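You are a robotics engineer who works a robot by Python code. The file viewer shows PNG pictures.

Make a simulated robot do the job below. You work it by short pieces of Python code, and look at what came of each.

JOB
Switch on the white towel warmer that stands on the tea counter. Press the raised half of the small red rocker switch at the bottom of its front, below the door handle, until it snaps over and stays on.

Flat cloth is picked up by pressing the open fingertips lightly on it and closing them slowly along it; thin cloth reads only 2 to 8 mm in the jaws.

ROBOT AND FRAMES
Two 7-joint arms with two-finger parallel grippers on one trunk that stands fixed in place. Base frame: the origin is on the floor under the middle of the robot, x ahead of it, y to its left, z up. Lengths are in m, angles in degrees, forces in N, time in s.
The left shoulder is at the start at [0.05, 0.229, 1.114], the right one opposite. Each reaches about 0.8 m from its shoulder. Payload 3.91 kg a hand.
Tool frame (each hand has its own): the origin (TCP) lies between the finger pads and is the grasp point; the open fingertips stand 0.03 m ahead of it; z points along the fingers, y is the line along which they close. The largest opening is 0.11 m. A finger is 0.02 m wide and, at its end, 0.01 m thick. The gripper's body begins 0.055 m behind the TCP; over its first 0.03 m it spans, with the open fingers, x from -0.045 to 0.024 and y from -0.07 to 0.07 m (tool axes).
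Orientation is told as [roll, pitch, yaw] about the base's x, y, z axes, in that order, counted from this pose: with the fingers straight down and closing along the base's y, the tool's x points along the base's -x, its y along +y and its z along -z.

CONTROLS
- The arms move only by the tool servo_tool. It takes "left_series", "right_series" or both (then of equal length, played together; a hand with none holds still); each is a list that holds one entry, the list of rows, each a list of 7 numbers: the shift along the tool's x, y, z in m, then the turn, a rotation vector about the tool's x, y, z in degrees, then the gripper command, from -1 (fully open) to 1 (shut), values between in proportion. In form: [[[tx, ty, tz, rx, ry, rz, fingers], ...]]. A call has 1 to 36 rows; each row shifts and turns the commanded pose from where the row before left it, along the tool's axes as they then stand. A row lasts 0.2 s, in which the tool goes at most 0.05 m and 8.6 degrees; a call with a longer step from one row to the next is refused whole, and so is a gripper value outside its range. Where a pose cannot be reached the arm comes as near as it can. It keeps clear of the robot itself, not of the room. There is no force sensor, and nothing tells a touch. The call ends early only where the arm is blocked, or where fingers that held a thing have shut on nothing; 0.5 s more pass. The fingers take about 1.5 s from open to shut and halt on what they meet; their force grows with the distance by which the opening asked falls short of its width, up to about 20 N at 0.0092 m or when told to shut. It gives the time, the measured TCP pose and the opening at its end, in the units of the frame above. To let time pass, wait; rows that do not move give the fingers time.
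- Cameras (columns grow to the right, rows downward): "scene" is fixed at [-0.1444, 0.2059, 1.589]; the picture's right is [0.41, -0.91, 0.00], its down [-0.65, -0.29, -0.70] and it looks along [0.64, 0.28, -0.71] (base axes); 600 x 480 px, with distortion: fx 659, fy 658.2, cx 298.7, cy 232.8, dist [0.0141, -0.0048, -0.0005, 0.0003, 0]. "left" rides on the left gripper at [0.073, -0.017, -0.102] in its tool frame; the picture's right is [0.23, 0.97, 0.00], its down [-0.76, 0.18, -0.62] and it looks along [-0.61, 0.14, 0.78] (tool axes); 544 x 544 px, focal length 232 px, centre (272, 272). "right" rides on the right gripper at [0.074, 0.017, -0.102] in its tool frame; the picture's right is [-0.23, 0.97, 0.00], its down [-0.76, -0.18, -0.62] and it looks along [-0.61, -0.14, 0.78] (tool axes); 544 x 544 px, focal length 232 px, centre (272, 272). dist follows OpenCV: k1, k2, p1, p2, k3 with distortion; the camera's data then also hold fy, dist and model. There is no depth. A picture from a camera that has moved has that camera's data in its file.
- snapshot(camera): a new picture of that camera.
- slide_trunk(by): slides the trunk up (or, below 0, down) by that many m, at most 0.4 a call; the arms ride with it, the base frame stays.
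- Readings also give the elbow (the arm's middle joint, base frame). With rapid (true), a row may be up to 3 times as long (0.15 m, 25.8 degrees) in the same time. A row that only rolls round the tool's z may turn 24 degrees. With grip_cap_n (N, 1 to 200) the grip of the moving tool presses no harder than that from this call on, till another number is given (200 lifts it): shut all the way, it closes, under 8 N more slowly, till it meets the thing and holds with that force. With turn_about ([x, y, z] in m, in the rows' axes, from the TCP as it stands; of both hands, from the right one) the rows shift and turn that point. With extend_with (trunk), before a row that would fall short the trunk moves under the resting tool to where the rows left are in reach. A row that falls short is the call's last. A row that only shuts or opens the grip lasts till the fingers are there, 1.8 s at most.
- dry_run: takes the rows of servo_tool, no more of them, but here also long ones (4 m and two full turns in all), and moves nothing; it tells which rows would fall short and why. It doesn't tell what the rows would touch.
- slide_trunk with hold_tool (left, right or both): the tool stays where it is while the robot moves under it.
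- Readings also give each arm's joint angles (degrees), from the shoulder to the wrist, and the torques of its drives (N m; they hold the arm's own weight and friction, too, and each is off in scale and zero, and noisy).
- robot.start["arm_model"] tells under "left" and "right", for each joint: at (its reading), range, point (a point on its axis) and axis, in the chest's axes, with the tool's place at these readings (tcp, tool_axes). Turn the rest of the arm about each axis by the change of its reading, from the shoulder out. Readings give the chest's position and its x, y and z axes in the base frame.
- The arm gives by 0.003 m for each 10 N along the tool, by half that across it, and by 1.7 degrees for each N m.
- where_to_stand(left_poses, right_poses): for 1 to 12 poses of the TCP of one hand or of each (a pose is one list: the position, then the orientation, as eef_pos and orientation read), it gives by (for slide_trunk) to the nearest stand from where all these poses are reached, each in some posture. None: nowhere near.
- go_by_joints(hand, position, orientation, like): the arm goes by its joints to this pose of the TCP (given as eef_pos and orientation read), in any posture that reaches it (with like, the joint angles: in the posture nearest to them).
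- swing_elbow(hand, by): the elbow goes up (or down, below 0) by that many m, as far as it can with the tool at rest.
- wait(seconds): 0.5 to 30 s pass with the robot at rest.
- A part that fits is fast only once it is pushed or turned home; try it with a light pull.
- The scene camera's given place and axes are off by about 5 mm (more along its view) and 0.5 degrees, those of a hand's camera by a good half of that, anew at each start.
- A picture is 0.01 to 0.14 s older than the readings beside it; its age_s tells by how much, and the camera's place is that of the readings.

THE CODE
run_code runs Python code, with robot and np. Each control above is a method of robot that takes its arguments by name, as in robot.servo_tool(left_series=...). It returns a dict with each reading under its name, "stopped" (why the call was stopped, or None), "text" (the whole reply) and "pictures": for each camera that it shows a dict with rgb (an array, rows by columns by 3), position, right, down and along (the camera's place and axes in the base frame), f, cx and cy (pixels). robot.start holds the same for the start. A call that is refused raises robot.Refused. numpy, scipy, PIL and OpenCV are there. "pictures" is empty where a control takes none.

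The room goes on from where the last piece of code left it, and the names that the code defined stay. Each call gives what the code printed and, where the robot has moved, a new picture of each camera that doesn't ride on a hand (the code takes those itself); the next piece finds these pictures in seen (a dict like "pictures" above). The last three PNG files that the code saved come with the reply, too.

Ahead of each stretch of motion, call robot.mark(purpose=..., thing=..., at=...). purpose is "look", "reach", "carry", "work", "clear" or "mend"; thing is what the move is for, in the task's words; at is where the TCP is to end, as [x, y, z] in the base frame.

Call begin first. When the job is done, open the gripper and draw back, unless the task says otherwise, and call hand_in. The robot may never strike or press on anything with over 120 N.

Request:
begin()

```text
The code runs in /workdir/runs/start0.
t: 0.0
left_eef_pos: [0.3526, 0.4317, 1.161]
left_orientation: [-0.1, -0.1, 0.1]
left_gripper_width: 0.1096
left_joint angles: [3.1, 126.3, 10.2, 97.0, 127.9, -97.0, 11.9]
left_joint torques: [4.66, 8.61, 3.35, -2.53, 0.11, -0.06, -0.04]
left_elbow: [0.0571, 0.4782, 1.3003]
right_eef_pos: [0.3481, 0.0518, 1.1375]
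right_orientation: [0.0, -0.1, 0.0]
right_gripper_width: 0.1102
right_joint angles: [109.0, 3.7, -71.0, 89.4, -70.0, 109.3, -87.6]
right_joint torques: [10.75, 2.07, 5.76, -1.1, 0.04, -0.31, -0.09]
right_elbow: [0.3397, -0.2289, 1.2212]
trunk travel left (down, up): [-0.334, 0.169]
chest position: [-0.0002, -0.0008, 1.1151]
chest axes: [[1.0, 0.0, 0.0], [0.0, 1.0, 0.0], [0.0, 0.0, 1.0]]
at 0 s; pictures: scene
```

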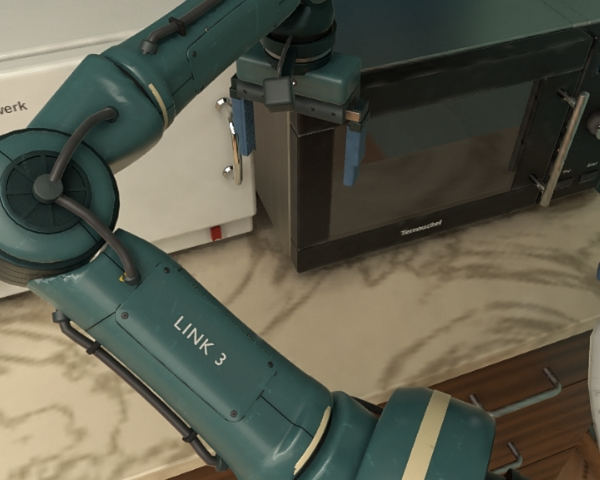

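```python
from PIL import Image
import cv2
print(robot.start.keys())
print(robot.start['text'])
print(robot.start['arm_model'])
P0={}
for c in ['scene','left','right']:
    r=robot.snapshot(camera=c)
    p=r['pictures'][c]; P0[c]=p
    print(c,{k:v for k,v in p.items() if k!='rgb'})
    Image.fromarray(p['rgb']).resize((p['rgb'].shape[1]*2,p['rgb'].shape[0]*2),Image.LANCZOS).save(c+'0.png')
```

```text
dict_keys(['stopped', 'text', 't', 'left_eef_pos', 'left_orientation', 'left_gripper_width', 'left_joint angles', 'left_joint torques', 'left_elbow', 'right_eef_pos', 'right_orientation', 'right_gripper_width', 'right_joint angles', 'right_joint torques', 'right_elbow', 'trunk travel left (down, up)', 'chest position', 'chest axes', 'pictures', 'arm_model'])
t: 0.0
left_eef_pos: [0.3526, 0.4317, 1.161]
left_orientation: [-0.1, -0.1, 0.1]
left_gripper_width: 0.1096
left_joint angles: [3.1, 126.3, 10.2, 97.0, 127.9, -97.0, 11.9]
left_joint torques: [4.66, 8.61, 3.35, -2.53, 0.11, -0.06, -0.04]
left_elbow: [0.0571, 0.4782, 1.3003]
right_eef_pos: [0.3481, 0.0518, 1.1375]
right_orientation: [0.0, -0.1, 0.0]
right_gripper_width: 0.1102
right_joint angles: [109.0, 3.7, -71.0, 89.4, -70.0, 109.3, -87.6]
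right_joint torques: [10.75, 2.07, 5.76, -1.1, 0.04, -0.31, -0.09]
right_elbow: [0.3397, -0.2289, 1.2212]
trunk travel left (down, up): [-0.334, 0.169]
chest position: [-0.0002, -0.0008, 1.1151]
chest axes: [[1.0, 0.0, 0.0], [0.0, 1.0, 0.0], [0.0, 0.0, 1.0]]
{'left': {'at': [3.14, 126.27, 10.24, 97.03, 127.92, -97.01, 11.89], 'range': [[-66.0, 170.0], [-23.0, 147.0], [-147.0, 147.0], [2.0, 144.0], [-164.0, 164.0], [-115.0, 115.0], [-172.0, 172.0]], 'point': [[0.05, 0.1646, 0.0], [0.05, 0.229, 0.0], [0.047, 0.304, 0.0549], [0.0595, 0.4768, 0.1871], [0.1545, 0.4731, 0.2111], [0.3526, 0.4316, 0.2362], [0.3527, 0.4316, 0.1812]], 'axis': [[0.0, -1.0, 0.0], [0.9985, 0.0, 0.0547], [0.0324, -0.8062, -0.5908], [0.2209, 0.5822, -0.7824], [-0.9714, 0.2031, -0.1231], [-0.2046, -0.9788, -0.0006], [-0.0011, -0.0004, 1.0]], 'slides': [False, False, False, False, False, False, False], 'tcp': [0.3528, 0.4317, 0.0462], 'tool_axes': [[-1.0, -0.0014, -0.0011], [-0.0014, 1.0, 0.0004], [0.0011, 0.0004, -1.0]]}, 'right': {'at': [109.04, 3.65, -70.97, 89.41, -70.03, 109.35, -87.58], 'range': [[-66.0, 170.0], [-23.0, 147.0], [-147.0, 147.0], [2.0, 144.0], [-164.0, 164.0], [-115.0, 115.0], [-172.0, 172.0]], 'point': [[0.05, -0.1646, 0.0], [0.05, -0.229, 0.0], [0.1377, -0.2349, 0.0303], [0.3415, -0.2299, 0.1075], [0.3565, -0.1408, 0.1457], [0.3484, 0.0515, 0.2133], [0.3484, 0.0515, 0.1583]], 'axis': [[0.0, -1.0, 0.0], [0.3262, 0.0, -0.9453], [0.9434, -0.0637, 0.3255], [-0.328, -0.3255, 0.8868], [-0.0397, 0.9427, 0.3313], [-0.9991, -0.0421, 0.0001], [-0.0001, 0.0, -1.0]], 'slides': [False, False, False, False, False, False, False], 'tcp': [0.3484, 0.0515, 0.0233], 'tool_axes': [[-1.0, 0.0002, 0.0001], [0.0002, 1.0, 0.0], [-0.0001, 0.0, -1.0]]}}
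scene {'position': array([-0.1444,  0.2059,  1.589 ]), 'right': array([ 0.4055, -0.9141,  0.    ]), 'down': array([-0.652 , -0.2892, -0.7009]), 'along': array([ 0.6407,  0.2842, -0.7133]), 'f': 659.0, 'cx': 298.7, 'cy': 232.8, 'fy': 658.2, 'dist': array([ 0.0141, -0.0048, -0.0005,  0.0003,  0.    ]), 'model': 'radial', 'age_s': 0.035}
left {'position': array([0.2803, 0.4136, 1.2629]), 'right': array([-2.287e-01,  9.735e-01,  3.000e-04]), 'down': array([0.7612, 0.1786, 0.6235]), 'along': array([ 0.6069,  0.1429, -0.7818]), 'f': 232.2, 'cx': 272.0, 'cy': 272.0, 'age_s': 0.019}
right {'position': array([0.2745, 0.0686, 1.2416]), 'right': array([ 2.253e-01,  9.743e-01, -9.000e-04]), 'down': array([ 0.7625, -0.1756,  0.6227]), 'along': array([ 0.6065, -0.141 , -0.7825]), 'f': 232.2, 'cx': 272.0, 'cy': 272.0, 'age_s': 0.024}
at 0 s; pictures: scene0.png, left0.png, right0.png
```

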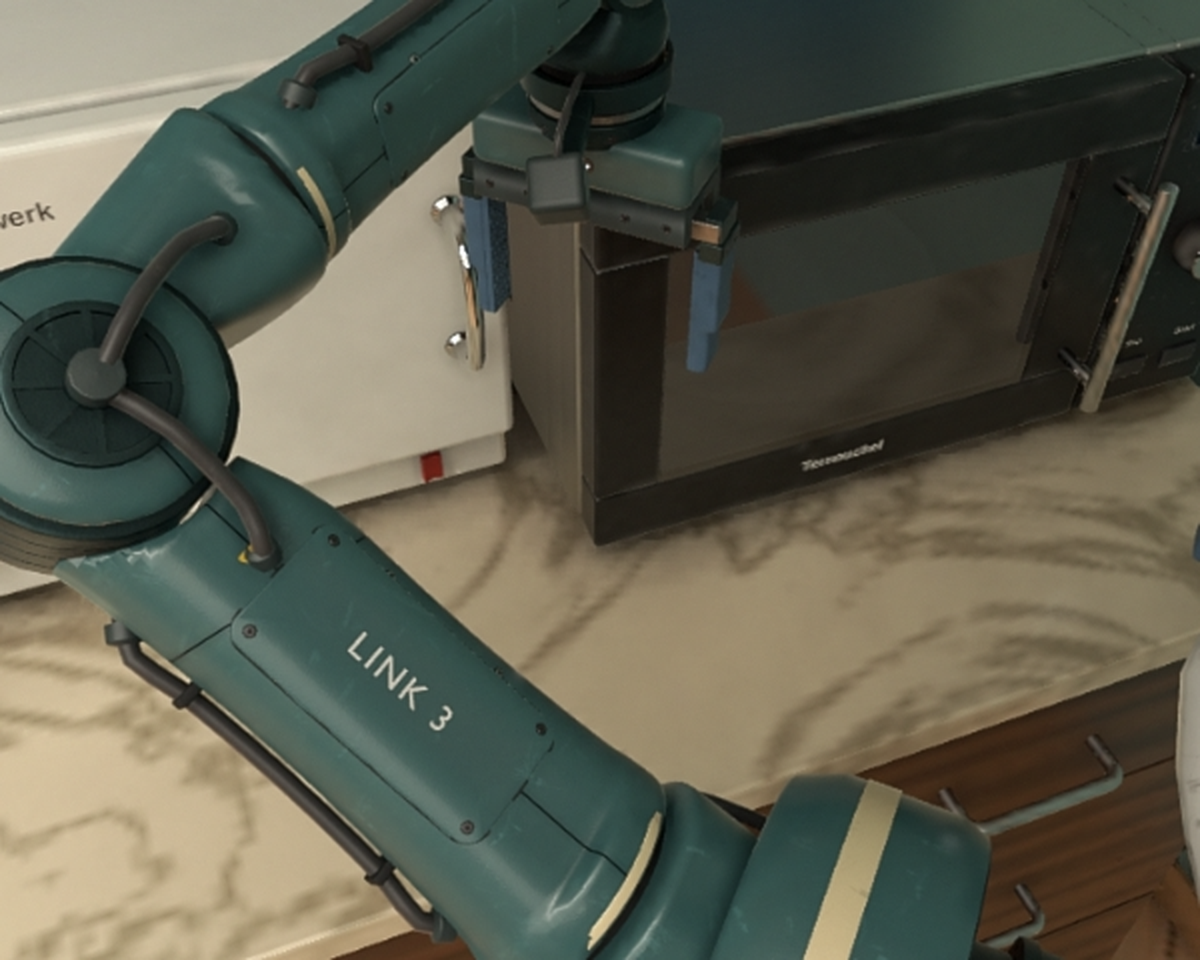

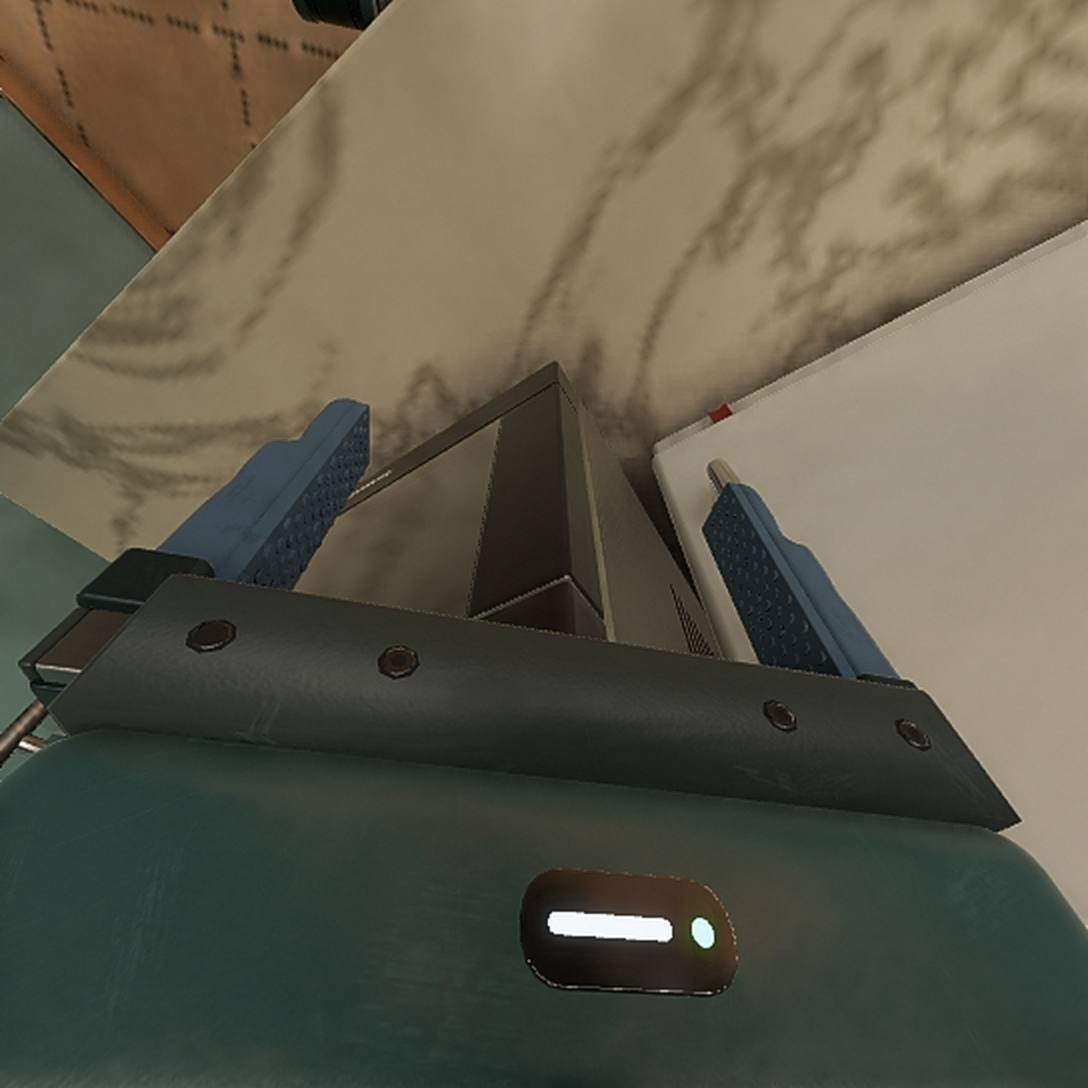

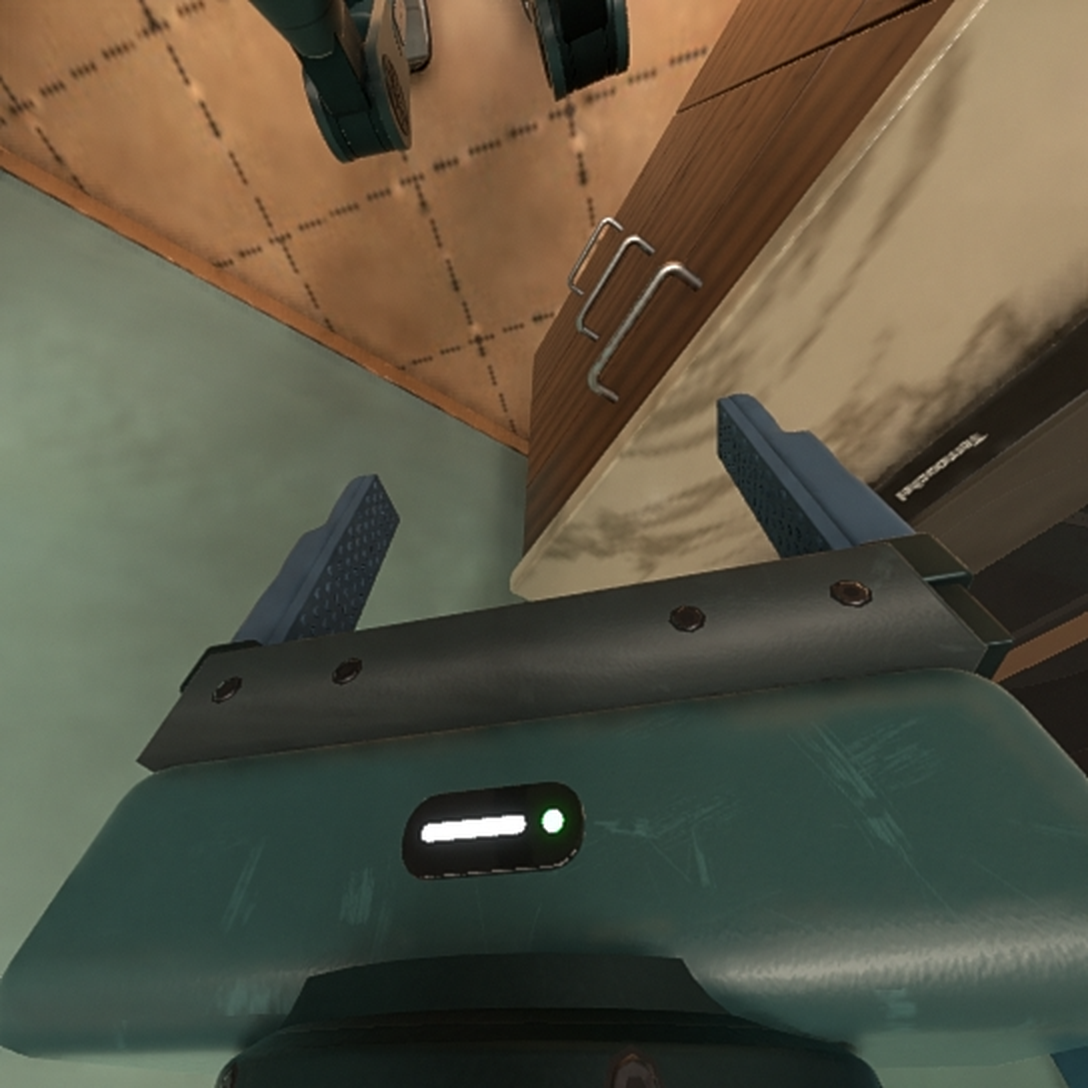

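```python
def ray(p,u,v):
    if 'dist' in p:
        K=np.array([[p['f'],0,p['cx']],[0,p['fy'],p['cy']],[0,0,1]])
        x,y=cv2.undistortPoints(np.array([[[u,v]]],float),K,np.array(p['dist']))[0,0]
    else:
        x=(u-p['cx'])/p['f']; y=(v-p['cy'])/p['f']
    d=p['along']+x*p['right']+y*p['down']
    return np.array(p['position']),d/np.linalg.norm(d)
def tri(obs):
    A=np.zeros((3,3));b=np.zeros(3);rs=[]
    for p,u,v in obs:
        o,d=ray(p,u,v);M=np.eye(3)-np.outer(d,d);A+=M;b+=M@o;rs.append((o,M))
    X=np.linalg.solve(A,b)
    return X,[float(np.linalg.norm(M@(X-o))) for o,M in rs]
def proj(p,X):
    X=np.array(X)-p['position'];z=X@p['along'];x=X@p['right']/z;y=X@p['down']/z
    if 'dist' in p:
        k1,k2,p1,p2,k3=p['dist'];r2=x*x+y*y;k=1+k1*r2+k2*r2*r2+k3*r2**3
        x,y=x*k+2*p1*x*y+p2*(r2+2*x*x),y*k+p1*(r2+2*y*y)+2*p2*x*y
    return np.array([p['cx']+p['f']*x,p['cy']+p.get('fy',p['f'])*y])
def onz(p,u,v,z):
    o,d=ray(p,u,v);return o+d*(z-o[2])/d[2]
def crop(p,u0,v0,u1,v1,s,name,grid=10,gain=1.0):
    from PIL import ImageDraw
    a=np.clip(p['rgb'][v0:v1,u0:u1].astype(float)*gain,0,255).astype(np.uint8)
    im=Image.fromarray(a).resize(((u1-u0)*s,(v1-v0)*s),Image.BICUBIC)
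    d=ImageDraw.Draw(im)
    for u in range((u0//grid+1)*grid,u1,grid):
        x=(u-u0+.5)*s;d.line([(x,0),(x,8)],fill=(0,255,255));d.text((x+2,8),str(u),fill=(0,255,255))
    for v in range((v0//grid+1)*grid,v1,grid):
        y=(v-v0+.5)*s;d.line([(0,y),(8,y)],fill=(0,255,255));d.text((10,y-4),str(v),fill=(0,255,255))
    im.save(name);return im
crop(P0['scene'],190,205,270,265,14,'a.png')
crop(P0['left'],315,180,395,250,14,'b.png',gain=1.4)
crop(P0['scene'],150,80,330,290,5,'c.png',gain=1.2)
print(tri([(P0['scene'],215.5,233),(P0['left'],360,206)]))
print('mw corner',tri([(P0['scene'],298.5,272.5),(P0['left'],277.5,181)]))
```

```text
(array([0.37698269, 0.5598037 , 0.95782128]), [0.00044506063119704423, 0.0004450606311970508])
mw corner (array([0.38095386, 0.44243029, 0.9269433 ]), [0.002937294399983782, 0.002937294399983773])
at 0 s; pictures: a.png, b.png, c.png
```

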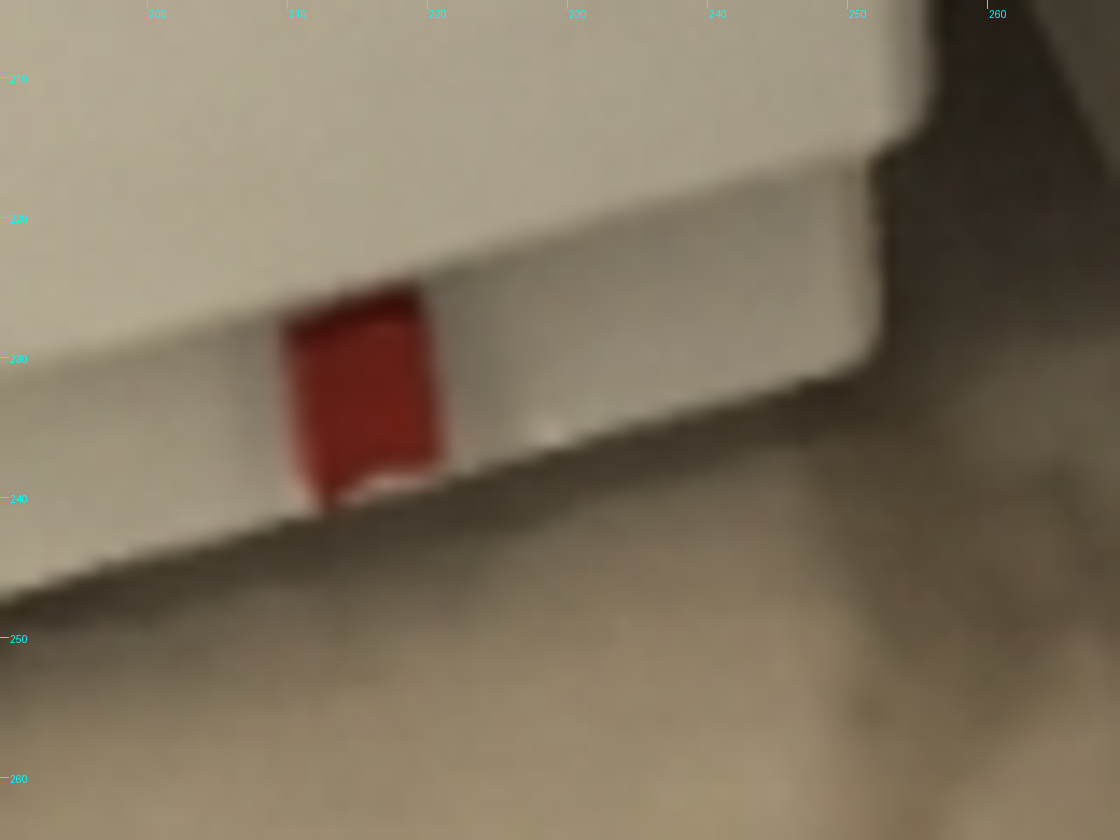

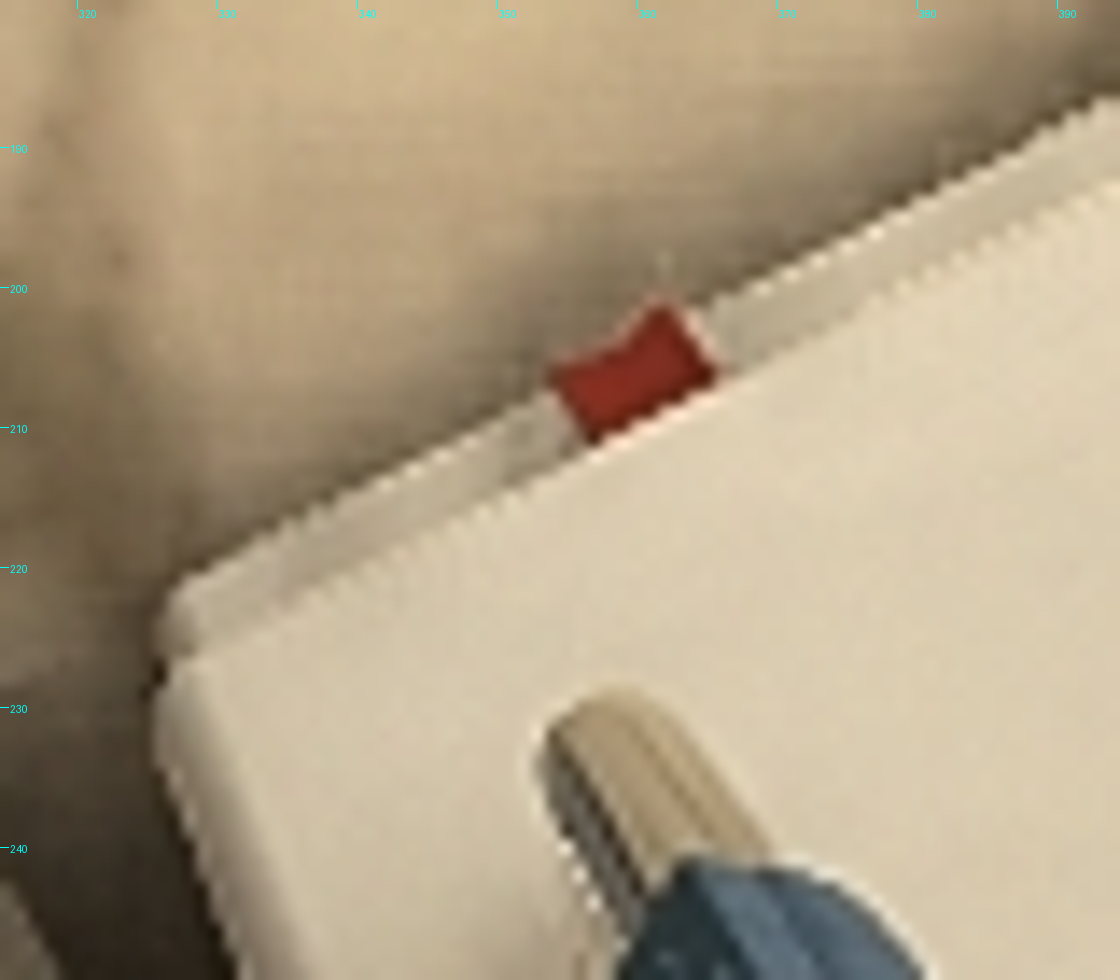

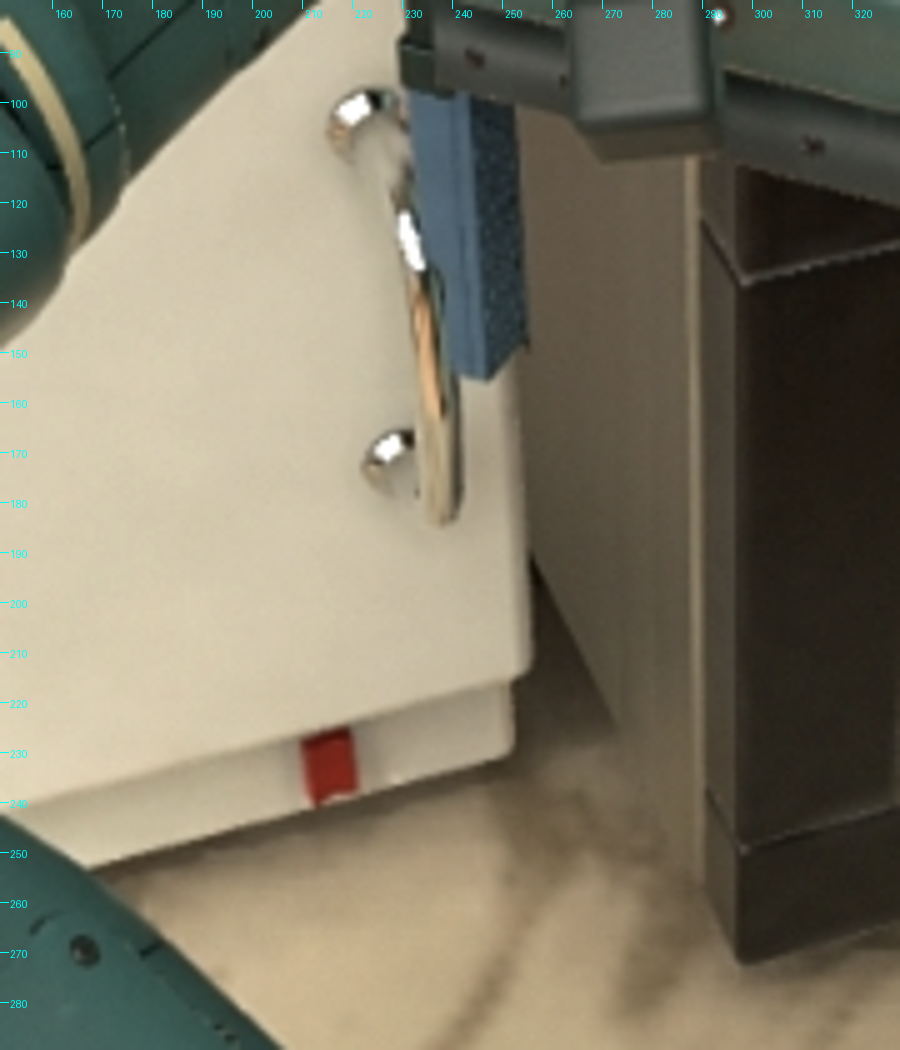

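```python
np.set_printoptions(precision=4,suppress=True)
S,L,Rr=P0['scene'],P0['left'],P0['right']
print('sw bottom left',tri([(S,212.5,240.7),(L,362,201)]))
print('sw bottom right',tri([(S,221.2,237.5),(L,353.5,206)]))
print('plinth corner',tri([(S,251.5,230.3),(L,326.5,222)]))
print('door corner',tri([(S,255.5,214),(L,326,229.5)]))
print('handle low',tri([(S,237.5,184),(L,356,229.5)]))
# lines on horizontal planes
for z in [0.93,0.945]:
    a=onz(S,170,252.7,z);b=onz(S,249,231.3,z);print('plinth scene',a,b,np.degrees(np.arctan2(*(b-a)[[1,0]])))
    a=onz(L,543,110,z);b=onz(L,329,220.3,z);print('plinth left',a,b,np.degrees(np.arctan2(*(b-a)[[1,0]])))
z=0.927
a=onz(S,298.5,272.5,z);b=onz(S,535,207,z);print('mw',a,b,np.degrees(np.arctan2(*(b-a)[[1,0]])))
for z in [0.90,0.91,0.92,0.93]:
    print(z)
    a=onz(S,432,387,z);b=onz(S,590,331,z);print(' edge scene',a,b,np.degrees(np.arctan2(*(b-a)[[1,0]])))
    t=(b-a)/np.linalg.norm(b-a);n=np.array([-t[1],t[0],0]);print('  ',a@n)
    a=onz(L,195,0,z);b=onz(L,0,211,z);print(' edge left',a,b,np.degrees(np.arctan2(*(b-a)[[1,0]])),a@n,b@n)
    a=onz(Rr,477,0,z);b=onz(Rr,262,278,z);print(' edge right',a,b,np.degrees(np.arctan2(*(b-a)[[1,0]])),a@n,b@n)
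# check of own fingertips
for s in (1,-1):
    X=np.array(robot.start['left_eef_pos'])+[0,s*0.06,-0.03];print(proj(S,X),proj(L,X))
```

```text
sw bottom left (array([0.3739, 0.5649, 0.9441]), [0.0012068400025994708, 0.0012068400025996174])
sw bottom right (array([0.3832, 0.5563, 0.945 ]), [0.0010050698700303162, 0.001005069870030315])
plinth corner (array([0.4195, 0.5302, 0.9363]), [0.002057831674521403, 0.002057831674521175])
door corner (array([0.4118, 0.518 , 0.9794]), [0.002118314035736158, 0.0021183140357364026])
handle low (array([0.3602, 0.509 , 1.0768]), [0.0005829201003527338, 0.0005829201003528695])
plinth scene [0.3417 0.6132 0.93  ] [0.4219 0.5335 0.93  ] -44.812244801596606
plinth left [0.228  0.7295 0.93  ] [0.4182 0.5373 0.93  ] -45.306481343817076
plinth scene [0.3307 0.6039 0.945 ] [0.409 0.526 0.945] -44.81224480159661
plinth left [0.2304 0.7153 0.945 ] [0.412  0.5317 0.945 ] -45.306481343817076
mw [0.3824 0.4399 0.927 ] [0.6386 0.1754 0.927 ] -45.91030775604945
0.9
 edge scene [0.3032 0.2309 0.9   ] [0.4643 0.0697 0.9   ] -45.03856441918754
   0.377749568228155
 edge left [0.2302 0.3202 0.9   ] [0.5392 0.0129 0.9   ] -44.83772911076541 0.3891352760444081 0.39066284693364495
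 edge right [0.2547 0.2775 0.9   ] [ 0.5493 -0.015   0.9   ] -44.78574758181048 0.3762599671948941 0.3780916173280166
0.91
 edge scene [0.2968 0.2306 0.91  ] [0.4555 0.0716 0.91  ] -45.038564419187544
   0.3728957332261598
 edge left [0.2315 0.3228 0.91  ] [0.5321 0.024  0.91  ] -44.8377291107654 0.391931158268865 0.39341663571943464
 edge right [0.2553 0.2713 0.91  ] [ 0.5413 -0.0125  0.91  ] -44.78574758181048 0.3723503158432516 0.374128346241798
0.92
 edge scene [0.2903 0.2302 0.92  ] [0.4466 0.0736 0.92  ] -45.03856441918753
   0.3680418982241648
 edge left [0.2329 0.3254 0.92  ] [0.5249 0.035  0.92  ] -44.837729110765416 0.39472704049332186 0.396170424505224
 edge right [0.2558 0.2652 0.92  ] [ 0.5332 -0.0101  0.92  ] -44.78574758181049 0.3684406644916092 0.3701650751555794
0.93
 edge scene [0.2838 0.2298 0.93  ] [0.4378 0.0756 0.93  ] -45.03856441918753
   0.36318806322216973
 edge left [0.2343 0.3279 0.93  ] [0.5178 0.0461 0.93  ] -44.8377291107654 0.3975229227177788 0.3989242132910136
 edge right [0.2564 0.2591 0.93  ] [ 0.5252 -0.0076  0.93  ] -44.78574758181048 0.3645310131399669 0.3662018040693607
[244.5051 155.119 ] [359.2897 252.5379]
[346.2908 184.3093] [177.5393 214.8795]
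at 0 s; pictures: none, as the robot has not moved
```

```python
N=np.array([1,1,0])/2**.5; T=np.array([-1,1,0])/2**.5; Z=np.array([0,0,1.])  # N into the warmer, T to the left
def W(n,t,z): return N*n+T*t+Z*z
def NT(X): X=np.array(X);return np.array([X@N,X@T,X[2]])
def projv(p,X):
    X=X-p['position'];z=X@p['along'];x=X@p['right']/z;y=X@p['down']/z
    if 'dist' in p:
        k1,k2,p1,p2,k3=p['dist'];r2=x*x+y*y;k=1+k1*r2+k2*r2*r2+k3*r2**3
        x,y=x*k+2*p1*x*y+p2*(r2+2*x*x),y*k+p1*(r2+2*y*y)+2*p2*x*y
    return (p['cx']+p['f']*x).astype(np.float32),(p['cy']+p.get('fy',p['f'])*y).astype(np.float32)
def ortho(p,z,n0,n1,t0,t1,res=0.001):
    nn,tt=np.meshgrid(np.arange(n1,n0,-res),np.arange(t1,t0,-res),indexing='ij')
    X=nn[...,None]*N+tt[...,None]*T+Z*z
    u,v=projv(p,X);return cv2.remap(p['rgb'],u,v,cv2.INTER_LINEAR)
def hp(a):
    g=cv2.cvtColor(a,cv2.COLOR_RGB2GRAY).astype(np.float32);return cv2.GaussianBlur(g,(0,0),1.5)-cv2.GaussianBlur(g,(0,0),10)
for z in np.arange(0.88,0.941,0.005):
    out=[]
    for (p,q,box) in [(S,L,(0.46,0.64,0.08,0.13)),(S,L,(0.41,0.55,-0.2,0.0)),(Rr,L,(0.41,0.5,-0.14,-0.02))]:
        a=hp(ortho(p,z,*box));b=hp(ortho(q,z,*box))
        sh,_=cv2.phaseCorrelate(a.copy(),b.copy(),cv2.createHanningWindow(a.shape[::-1],cv2.CV_32F))
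        out.append((round(float(np.corrcoef(a.ravel(),b.ravel())[0,1]),2),np.round(sh,1)))
    print(round(z,3),out)
im=np.hstack([ortho(p,0.915,0.3,0.75,-0.3,0.4) for p in (S,L)]);Image.fromarray(im).save('a.png')
for nm,X in [('swL',[0.3739,0.5649,0.9441]),('swR',[0.3832,0.5563,0.945]),('plinth',[0.4195,0.5302,0.9363]),('door',[0.4118,0.518,0.9794]),('handle',[0.3602,0.509,1.0768]),('mw',[0.381,0.4424,0.927]),('tcp',robot.start['left_eef_pos']),('sh',[0.05,0.229,1.114]),('rtcp',robot.start['right_eef_pos']),('rsh',[0.05,-0.229,1.114])]:print(nm,NT(X))
```

```text
0.88 [(0.09, array([-1.9, -4.1])), (-0.15, array([-0.4, 19.7])), (-0.42, array([ 1.3, 13. ]))]
0.885 [(0.14, array([ 0. , -0.2])), (-0.1, array([-1.1, 15.2])), (-0.25, array([-1.9,  8.5]))]
0.89 [(0.2, array([-4. ,  2.9])), (-0.02, array([-7. , -0.9])), (0.33, array([-6. ,  7.4]))]
0.895 [(0.26, array([-0.7,  2. ])), (0.17, array([ -6.3, -10.7])), (0.93, array([1.9, 1.1]))]
0.9 [(0.31, array([ 3.8, -0.2])), (0.42, array([ 1.5, -8.1])), (0.73, array([ 0. , -3.3]))]
0.905 [(0.33, array([-6.7,  2.3])), (0.56, array([ 3.7, -4. ])), (-0.01, array([-1.3, -6.7]))]
0.91 [(0.31, array([-4.9,  0.4])), (0.47, array([-0.4, -0.6])), (-0.42, array([ -2.1, -11.2]))]
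0.915 [(0.25, array([-1.1, -0.8])), (0.22, array([ 7. , -0.8])), (-0.42, array([  3.9, -11.3]))]
0.92 [(0.17, array([-0.9, -6.5])), (-0.01, array([-2.2,  6. ])), (-0.25, array([-1.4,  3. ]))]
0.925 [(0.08, array([-0.1, -9.6])), (-0.14, array([5. , 6.1])), (-0.0, array([1.4, 1.2]))]
0.93 [(0.01, array([  0.3, -12.6])), (-0.14, array([-0.7, -8.2])), (0.2, array([ 1.5, -2.2]))]
0.935 [(-0.03, array([  0.5, -15.1])), (-0.04, array([ -1.4, -12.1])), (0.14, array([-17.8,   1.7]))]
0.94 [(-0.04, array([  0.6, -10.7])), (0.07, array([  0.8, -15.7])), (0.07, array([-0.6, -4.6]))]
swL [0.6638 0.1351 0.9441]
swR [0.6643 0.1224 0.945 ]
plinth [0.6715 0.0783 0.9363]
door [0.6575 0.0751 0.9794]
handle [0.6146 0.1052 1.0768]
mw [0.5822 0.0434 0.927 ]
tcp [0.5546 0.0559 1.161 ]
sh [0.1973 0.1266 1.114 ]
rtcp [ 0.2828 -0.2095  1.1375]
rsh [-0.1266 -0.1973  1.114 ]
at 0 s; pictures: a.png
```

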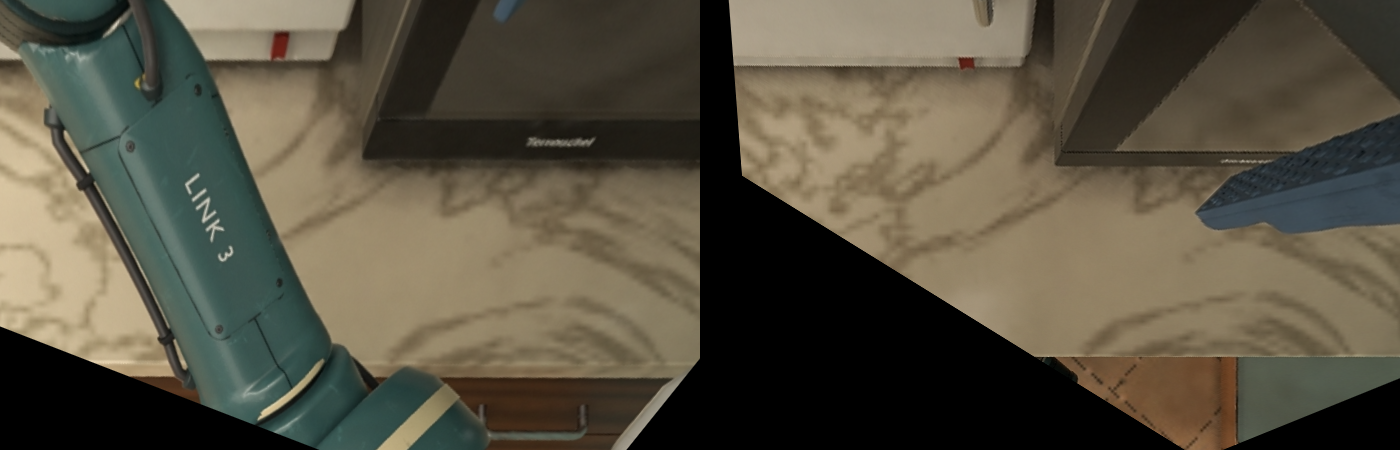

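```python
from scipy.spatial.transform import Rotation as Rot, Slerp
def zoom(p,u0,v0,u1,v1,s,gain=1.0,mode=Image.NEAREST):
    a=np.clip(p['rgb'][v0:v1,u0:u1].astype(float)*gain,0,255).astype(np.uint8)
    return np.array(Image.fromarray(a).resize(((u1-u0)*s,(v1-v0)*s),mode))
Image.fromarray(np.hstack([zoom(S,202,218,232,248,22,1.6),zoom(L,345,191,375,221,22,1.6)])).save('a.png')
R0=np.diag([-1.,1,-1])
def Rof(o): return Rot.from_euler('xyz',o,degrees=True).as_matrix()@R0
def oriof(R): return Rot.from_matrix(R@R0.T).as_euler('xyz',degrees=True)
def Rpress(down,yaw=45,roll=0):
    return Rof([0,-(90-down),yaw])@Rot.from_euler('z',roll,degrees=True).as_matrix()
def rows_from(poses,grips):
    rows=[]
    for (p0,Ra),(p1,Rb),g in zip(poses[:-1],poses[1:],grips):
        rows.append([*map(float,Ra.T@(p1-p0)),*map(float,Rot.from_matrix(Ra.T@Rb).as_rotvec(degrees=True)),float(g)])
    return rows
st=robot.start
p0=np.array(st['left_eef_pos']);Rs=Rof(st['left_orientation'])
print(Rs, Rpress(30))
for down in (20,30,40):
  for roll in (0,90,-90,180):
    R=Rpress(down,45,roll);tip=W(0.62,0.135,0.955);p=tip-0.03*R[:,2]
    r=robot.dry_run(left_series=[rows_from([(p0,Rs),(p,R),(p+N*0.05,R)],[1,1])])
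    print(down,roll,r['text'])
```

```text
[[-1.     -0.0017  0.0017]
 [-0.0017  1.     -0.0017]
 [-0.0017 -0.0017 -1.    ]] [[-0.3536 -0.7071  0.6124]
 [-0.3536  0.7071  0.6124]
 [-0.866   0.     -0.5   ]]
20 0 every row is in reach
20 90 every row is in reach
20 -90 every row is in reach
20 180 every row is in reach
30 0 every row is in reach
30 90 every row is in reach
30 -90 every row is in reach
30 180 every row is in reach
40 0 every row is in reach
40 90 every row is in reach
40 -90 every row is in reach
40 180 every row is in reach
at 0 s; pictures: scene, a.png
```

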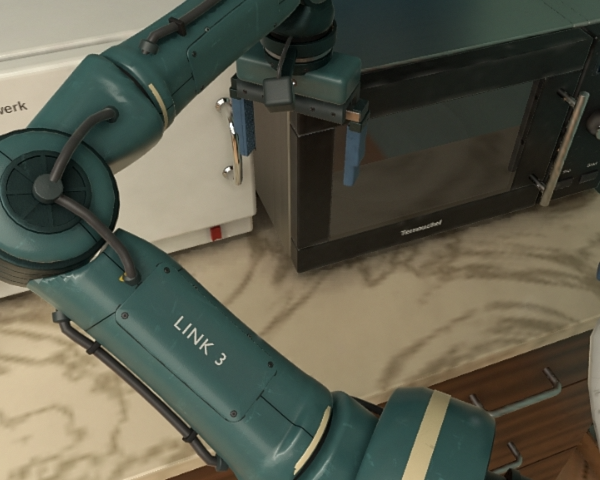

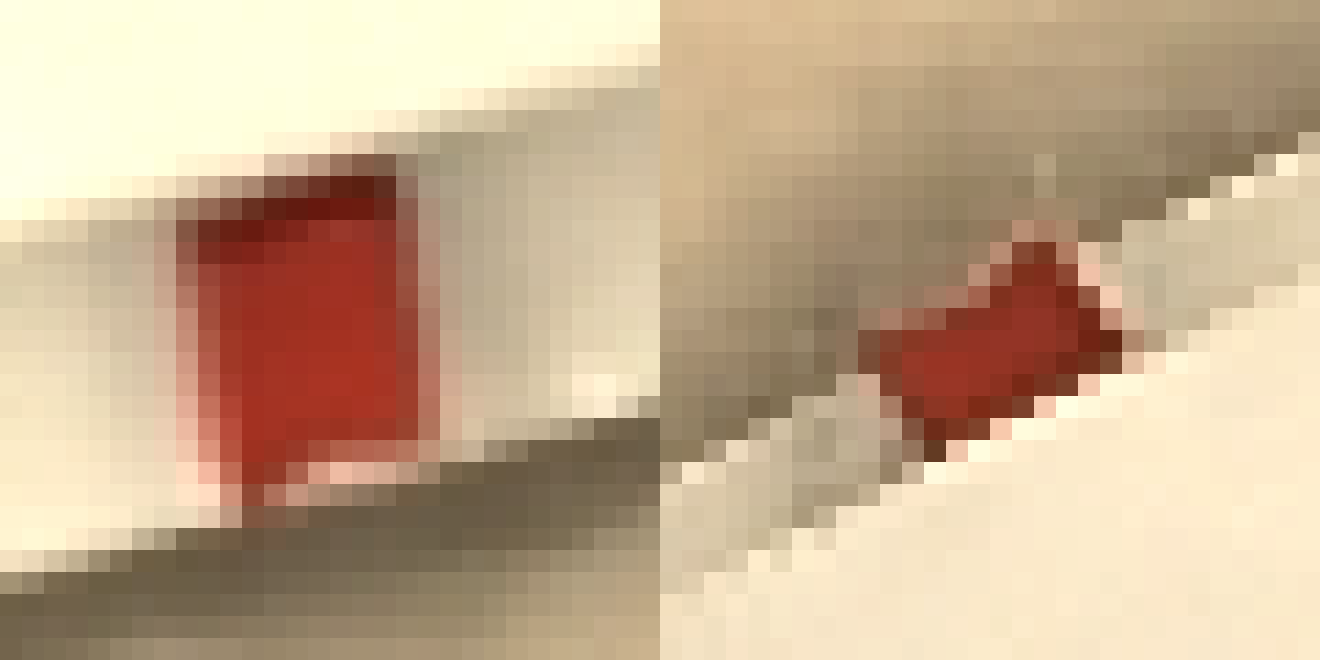

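```python
def onn(p,u,v,n):
    o,d=ray(p,u,v);return NT(o+d*(n-o@N)/(d@N))
print('posts',onn(S,227,172,0.657),onn(S,221,104,0.657),'handle low',onn(S,237.5,184,0.62))
print('mw top',onn(S,362,70,0.583),'warmer top',onn(S,50,68,0.657))
def boxpts(x,y,z,k=6):
    return np.array([[a,b,c] for a in np.linspace(*x,k) for b in np.linspace(*y,k*2) for c in np.linspace(*z,k)])
def hand_pts(op):
    return {'fing':np.vstack([boxpts((-.01,.01),(op/2,op/2+.012),(-.055,.03)),boxpts((-.01,.01),(-op/2-.012,-op/2),(-.055,.03))]),
      'body':np.vstack([boxpts((-.045,.024),(-.07,.07),(-.085,-.055)),boxpts((-.045,.045),(-.07,.07),(-.12,-.085)),boxpts((-.05,.05),(-.05,.05),(-.24,-.12))]),
      'cam':boxpts((.05,.097),(-.037,.003),(-.13,-.085))}
OB={'mw':([0.58,-0.45,0.9],[0.95,0.048,1.2]),'warm':([0.655,0.07,0.9],[0.95,0.5,1.25]),'handle':([0.61,0.095,1.05],[0.66,0.125,1.18]),'counter':([0.385,-1,0.8],[1,1,0.903])}
def clear(p,R,op):
    out={}
    for k,(lo,hi) in OB.items():
        best=(9,'')
        for nm,q in hand_pts(op).items():
            X=p+q@R.T;Y=np.c_[X@N,X@T,X[:,2]]
            d=np.linalg.norm(np.maximum(0,np.maximum(np.array(lo)-Y,Y-np.array(hi))),axis=1).min()
            best=min(best,(round(float(d),3),nm))
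        out[k]=best
    return out
R1=Rpress(30,45);p1=W(0.615,0.135,0.988)-0.03*R1[:,2]
print(NT(p1))
c1=W(0.505,0.075,1.14);c2=W(0.545,0.135,1.05)
K=18
ss=[(1-np.cos(np.pi*i/K))/2*0.7+0.3*i/K for i in range(K+1)]
sl=Slerp([0,1],Rot.from_matrix([Rs,R1]))
poses=[((1-s)**3*p0+3*s*(1-s)**2*c1+3*s*s*(1-s)*c2+s**3*p1,sl(min(s,1)).as_matrix()) for s in ss]
for i,(p,R) in enumerate(poses):
    op=max(0,min(0.11,0.11*(1-(i*0.2-0.4)/1.5)))
    print(i,NT(p),round(float(np.linalg.norm(p-0.19*R[:,2]-[0.05,0.229,1.114])),3),clear(p,R,op))
rows1=rows_from(poses,[1]*K)
print(robot.dry_run(left_series=[rows1])['text'])
```

```text
posts [0.657  0.106  1.0617] [0.657  0.105  1.1612] handle low [0.62   0.1034 1.0715]
mw top [ 0.583  -0.031   1.2172] warmer top [0.657  0.2703 1.2433]
[0.589 0.135 1.003]
0 [0.5546 0.0559 1.161 ] 0.434 {'mw': (0.016, 'body'), 'warm': (0.019, 'body'), 'handle': (0.001, 'fing'), 'counter': (0.228, 'fing')}
1 [0.5514 0.0572 1.1595] 0.427 {'mw': (0.015, 'body'), 'warm': (0.024, 'body'), 'handle': (0.004, 'fing'), 'counter': (0.226, 'fing')}
2 [0.5473 0.0594 1.157 ] 0.416 {'mw': (0.015, 'body'), 'warm': (0.03, 'body'), 'handle': (0.008, 'fing'), 'counter': (0.222, 'fing')}
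3 [0.5426 0.0625 1.1531] 0.403 {'mw': (0.013, 'body'), 'warm': (0.038, 'body'), 'handle': (0.018, 'fing'), 'counter': (0.217, 'fing')}
4 [0.5381 0.0668 1.1474] 0.386 {'mw': (0.013, 'body'), 'warm': (0.047, 'body'), 'handle': (0.027, 'fing'), 'counter': (0.211, 'fing')}
5 [0.5345 0.0723 1.1399] 0.367 {'mw': (0.02, 'body'), 'warm': (0.056, 'body'), 'handle': (0.03, 'body'), 'counter': (0.202, 'fing')}
6 [0.5322 0.0789 1.1303] 0.346 {'mw': (0.029, 'body'), 'warm': (0.064, 'body'), 'handle': (0.029, 'body'), 'counter': (0.193, 'fing')}
7 [0.5318 0.0863 1.1189] 0.325 {'mw': (0.038, 'body'), 'warm': (0.072, 'body'), 'handle': (0.03, 'body'), 'counter': (0.182, 'fing')}
8 [0.5333 0.0944 1.1059] 0.303 {'mw': (0.041, 'fing'), 'warm': (0.079, 'body'), 'handle': (0.038, 'body'), 'counter': (0.169, 'fing')}
9 [0.5367 0.1026 1.0917] 0.283 {'mw': (0.043, 'fing'), 'warm': (0.084, 'body'), 'handle': (0.045, 'fing'), 'counter': (0.156, 'fing')}
10 [0.5418 0.1105 1.0772] 0.265 {'mw': (0.048, 'fing'), 'warm': (0.085, 'fing'), 'handle': (0.04, 'fing'), 'counter': (0.143, 'fing')}
11 [0.5482 0.1175 1.0628] 0.25 {'mw': (0.049, 'body'), 'warm': (0.077, 'fing'), 'handle': (0.032, 'fing'), 'counter': (0.129, 'fing')}
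12 [0.5554 0.1235 1.0492] 0.238 {'mw': (0.046, 'body'), 'warm': (0.069, 'fing'), 'handle': (0.029, 'fing'), 'counter': (0.117, 'fing')}
13 [0.5628 0.1281 1.037 ] 0.231 {'mw': (0.04, 'body'), 'warm': (0.062, 'fing'), 'handle': (0.031, 'fing'), 'counter': (0.106, 'fing')}
14 [0.5699 0.1314 1.0264] 0.227 {'mw': (0.035, 'body'), 'warm': (0.054, 'fing'), 'handle': (0.034, 'fing'), 'counter': (0.096, 'fing')}
15 [0.5764 0.1334 1.0178] 0.226 {'mw': (0.031, 'body'), 'warm': (0.048, 'fing'), 'handle': (0.036, 'fing'), 'counter': (0.084, 'cam')}
16 [0.5819 0.1345 1.011 ] 0.226 {'mw': (0.028, 'body'), 'warm': (0.042, 'fing'), 'handle': (0.039, 'fing'), 'counter': (0.072, 'cam')}
17 [0.5861 0.1349 1.0062] 0.227 {'mw': (0.025, 'body'), 'warm': (0.038, 'fing'), 'handle': (0.04, 'fing'), 'counter': (0.064, 'cam')}
18 [0.589 0.135 1.003] 0.228 {'mw': (0.023, 'body'), 'warm': (0.035, 'fing'), 'handle': (0.041, 'fing'), 'counter': (0.058, 'cam')}
every row is in reach
at 0 s; pictures: scene
```

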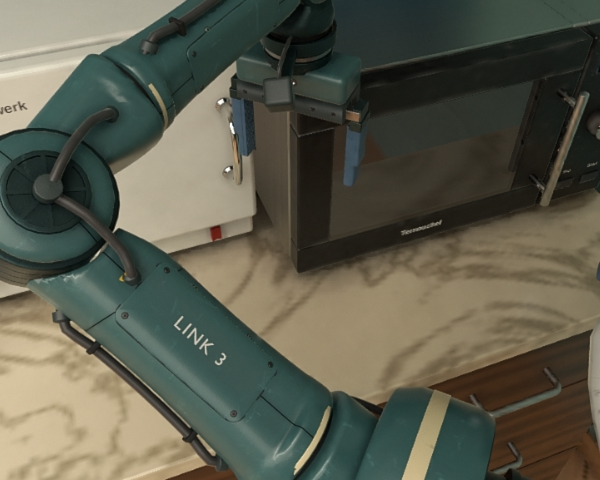

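```python
c1=W(0.49,0.078,1.14);c2=W(0.545,0.135,1.05)
poses=[((1-s)**3*p0+3*s*(1-s)**2*c1+3*s*s*(1-s)*c2+s**3*p1,sl(min(s,1)**1.1).as_matrix()) for s in ss]
rows1=rows_from(poses,[1]*K)
print(max(np.linalg.norm(r[3:6]) for r in rows1))
d=robot.dry_run(left_series=[rows1])['text'];print(d)
assert 'every row is in reach' in d
robot.mark(purpose='reach',thing='red rocker switch of the towel warmer',at=[float(v) for v in p1])
r=robot.servo_tool(left_series=[rows1]);print(r['text'])
cmd=(p1,R1)
r1=robot.snapshot(camera='left');L1=r1['pictures']['left'];print({k:v for k,v in L1.items() if k!='rgb'})
Image.fromarray(L1['rgb']).resize((1088,1088),Image.LANCZOS).save('a.png')
u,v=proj(L1,W(0.665,0.13,0.95)).astype(int);print(u,v)
crop(L1,u-35,v-35,u+35,v+35,14,'b.png',gain=1.3)
```

```text
5.894883512002564
every row is in reach
t: 4.2
left_eef_pos: [0.3212, 0.5136, 1.0042]
left_orientation: [0.3, -60.4, 44.9]
left_gripper_width: 0.0
left_joint angles: [53.3, 119.2, -68.4, 143.8, 25.4, -65.5, 100.3]
left_joint torques: [1.6, 5.96, 3.3, -0.13, -0.49, -0.12, -0.01]
left_elbow: [-0.0541, 0.5113, 1.2005]
right_eef_pos: [0.3481, 0.0517, 1.1375]
right_orientation: [0.0, -0.1, 0.0]
right_gripper_width: 0.1102
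right_joint angles: [109.0, 3.7, -71.0, 89.4, -70.0, 109.3, -87.6]
right_joint torques: [10.59, 1.92, 6.0, -1.07, -0.03, -0.28, -0.07]
right_elbow: [0.3397, -0.2289, 1.2212]
left joints allow a turn about the tool's z of: [320.0, -140.0]
trunk travel left (down, up): [-0.334, 0.169]
chest position: [-0.0002, -0.0008, 1.1151]
chest axes: [[1.0, 0.0, 0.0001], [0.0, 1.0, 0.0], [-0.0001, 0.0, 1.0]]
{'position': array([0.2462, 0.4105, 0.99  ]), 'right': array([-0.7681,  0.6095, -0.1966]), 'down': array([-0.2408,  0.0095,  0.9705]), 'along': array([0.5933, 0.7927, 0.1395]), 'f': 232.2, 'cx': 272.0, 'cy': 272.0, 'age_s': 0.037}
270 188
at 4 s; pictures: scene, a.png, b.png
```

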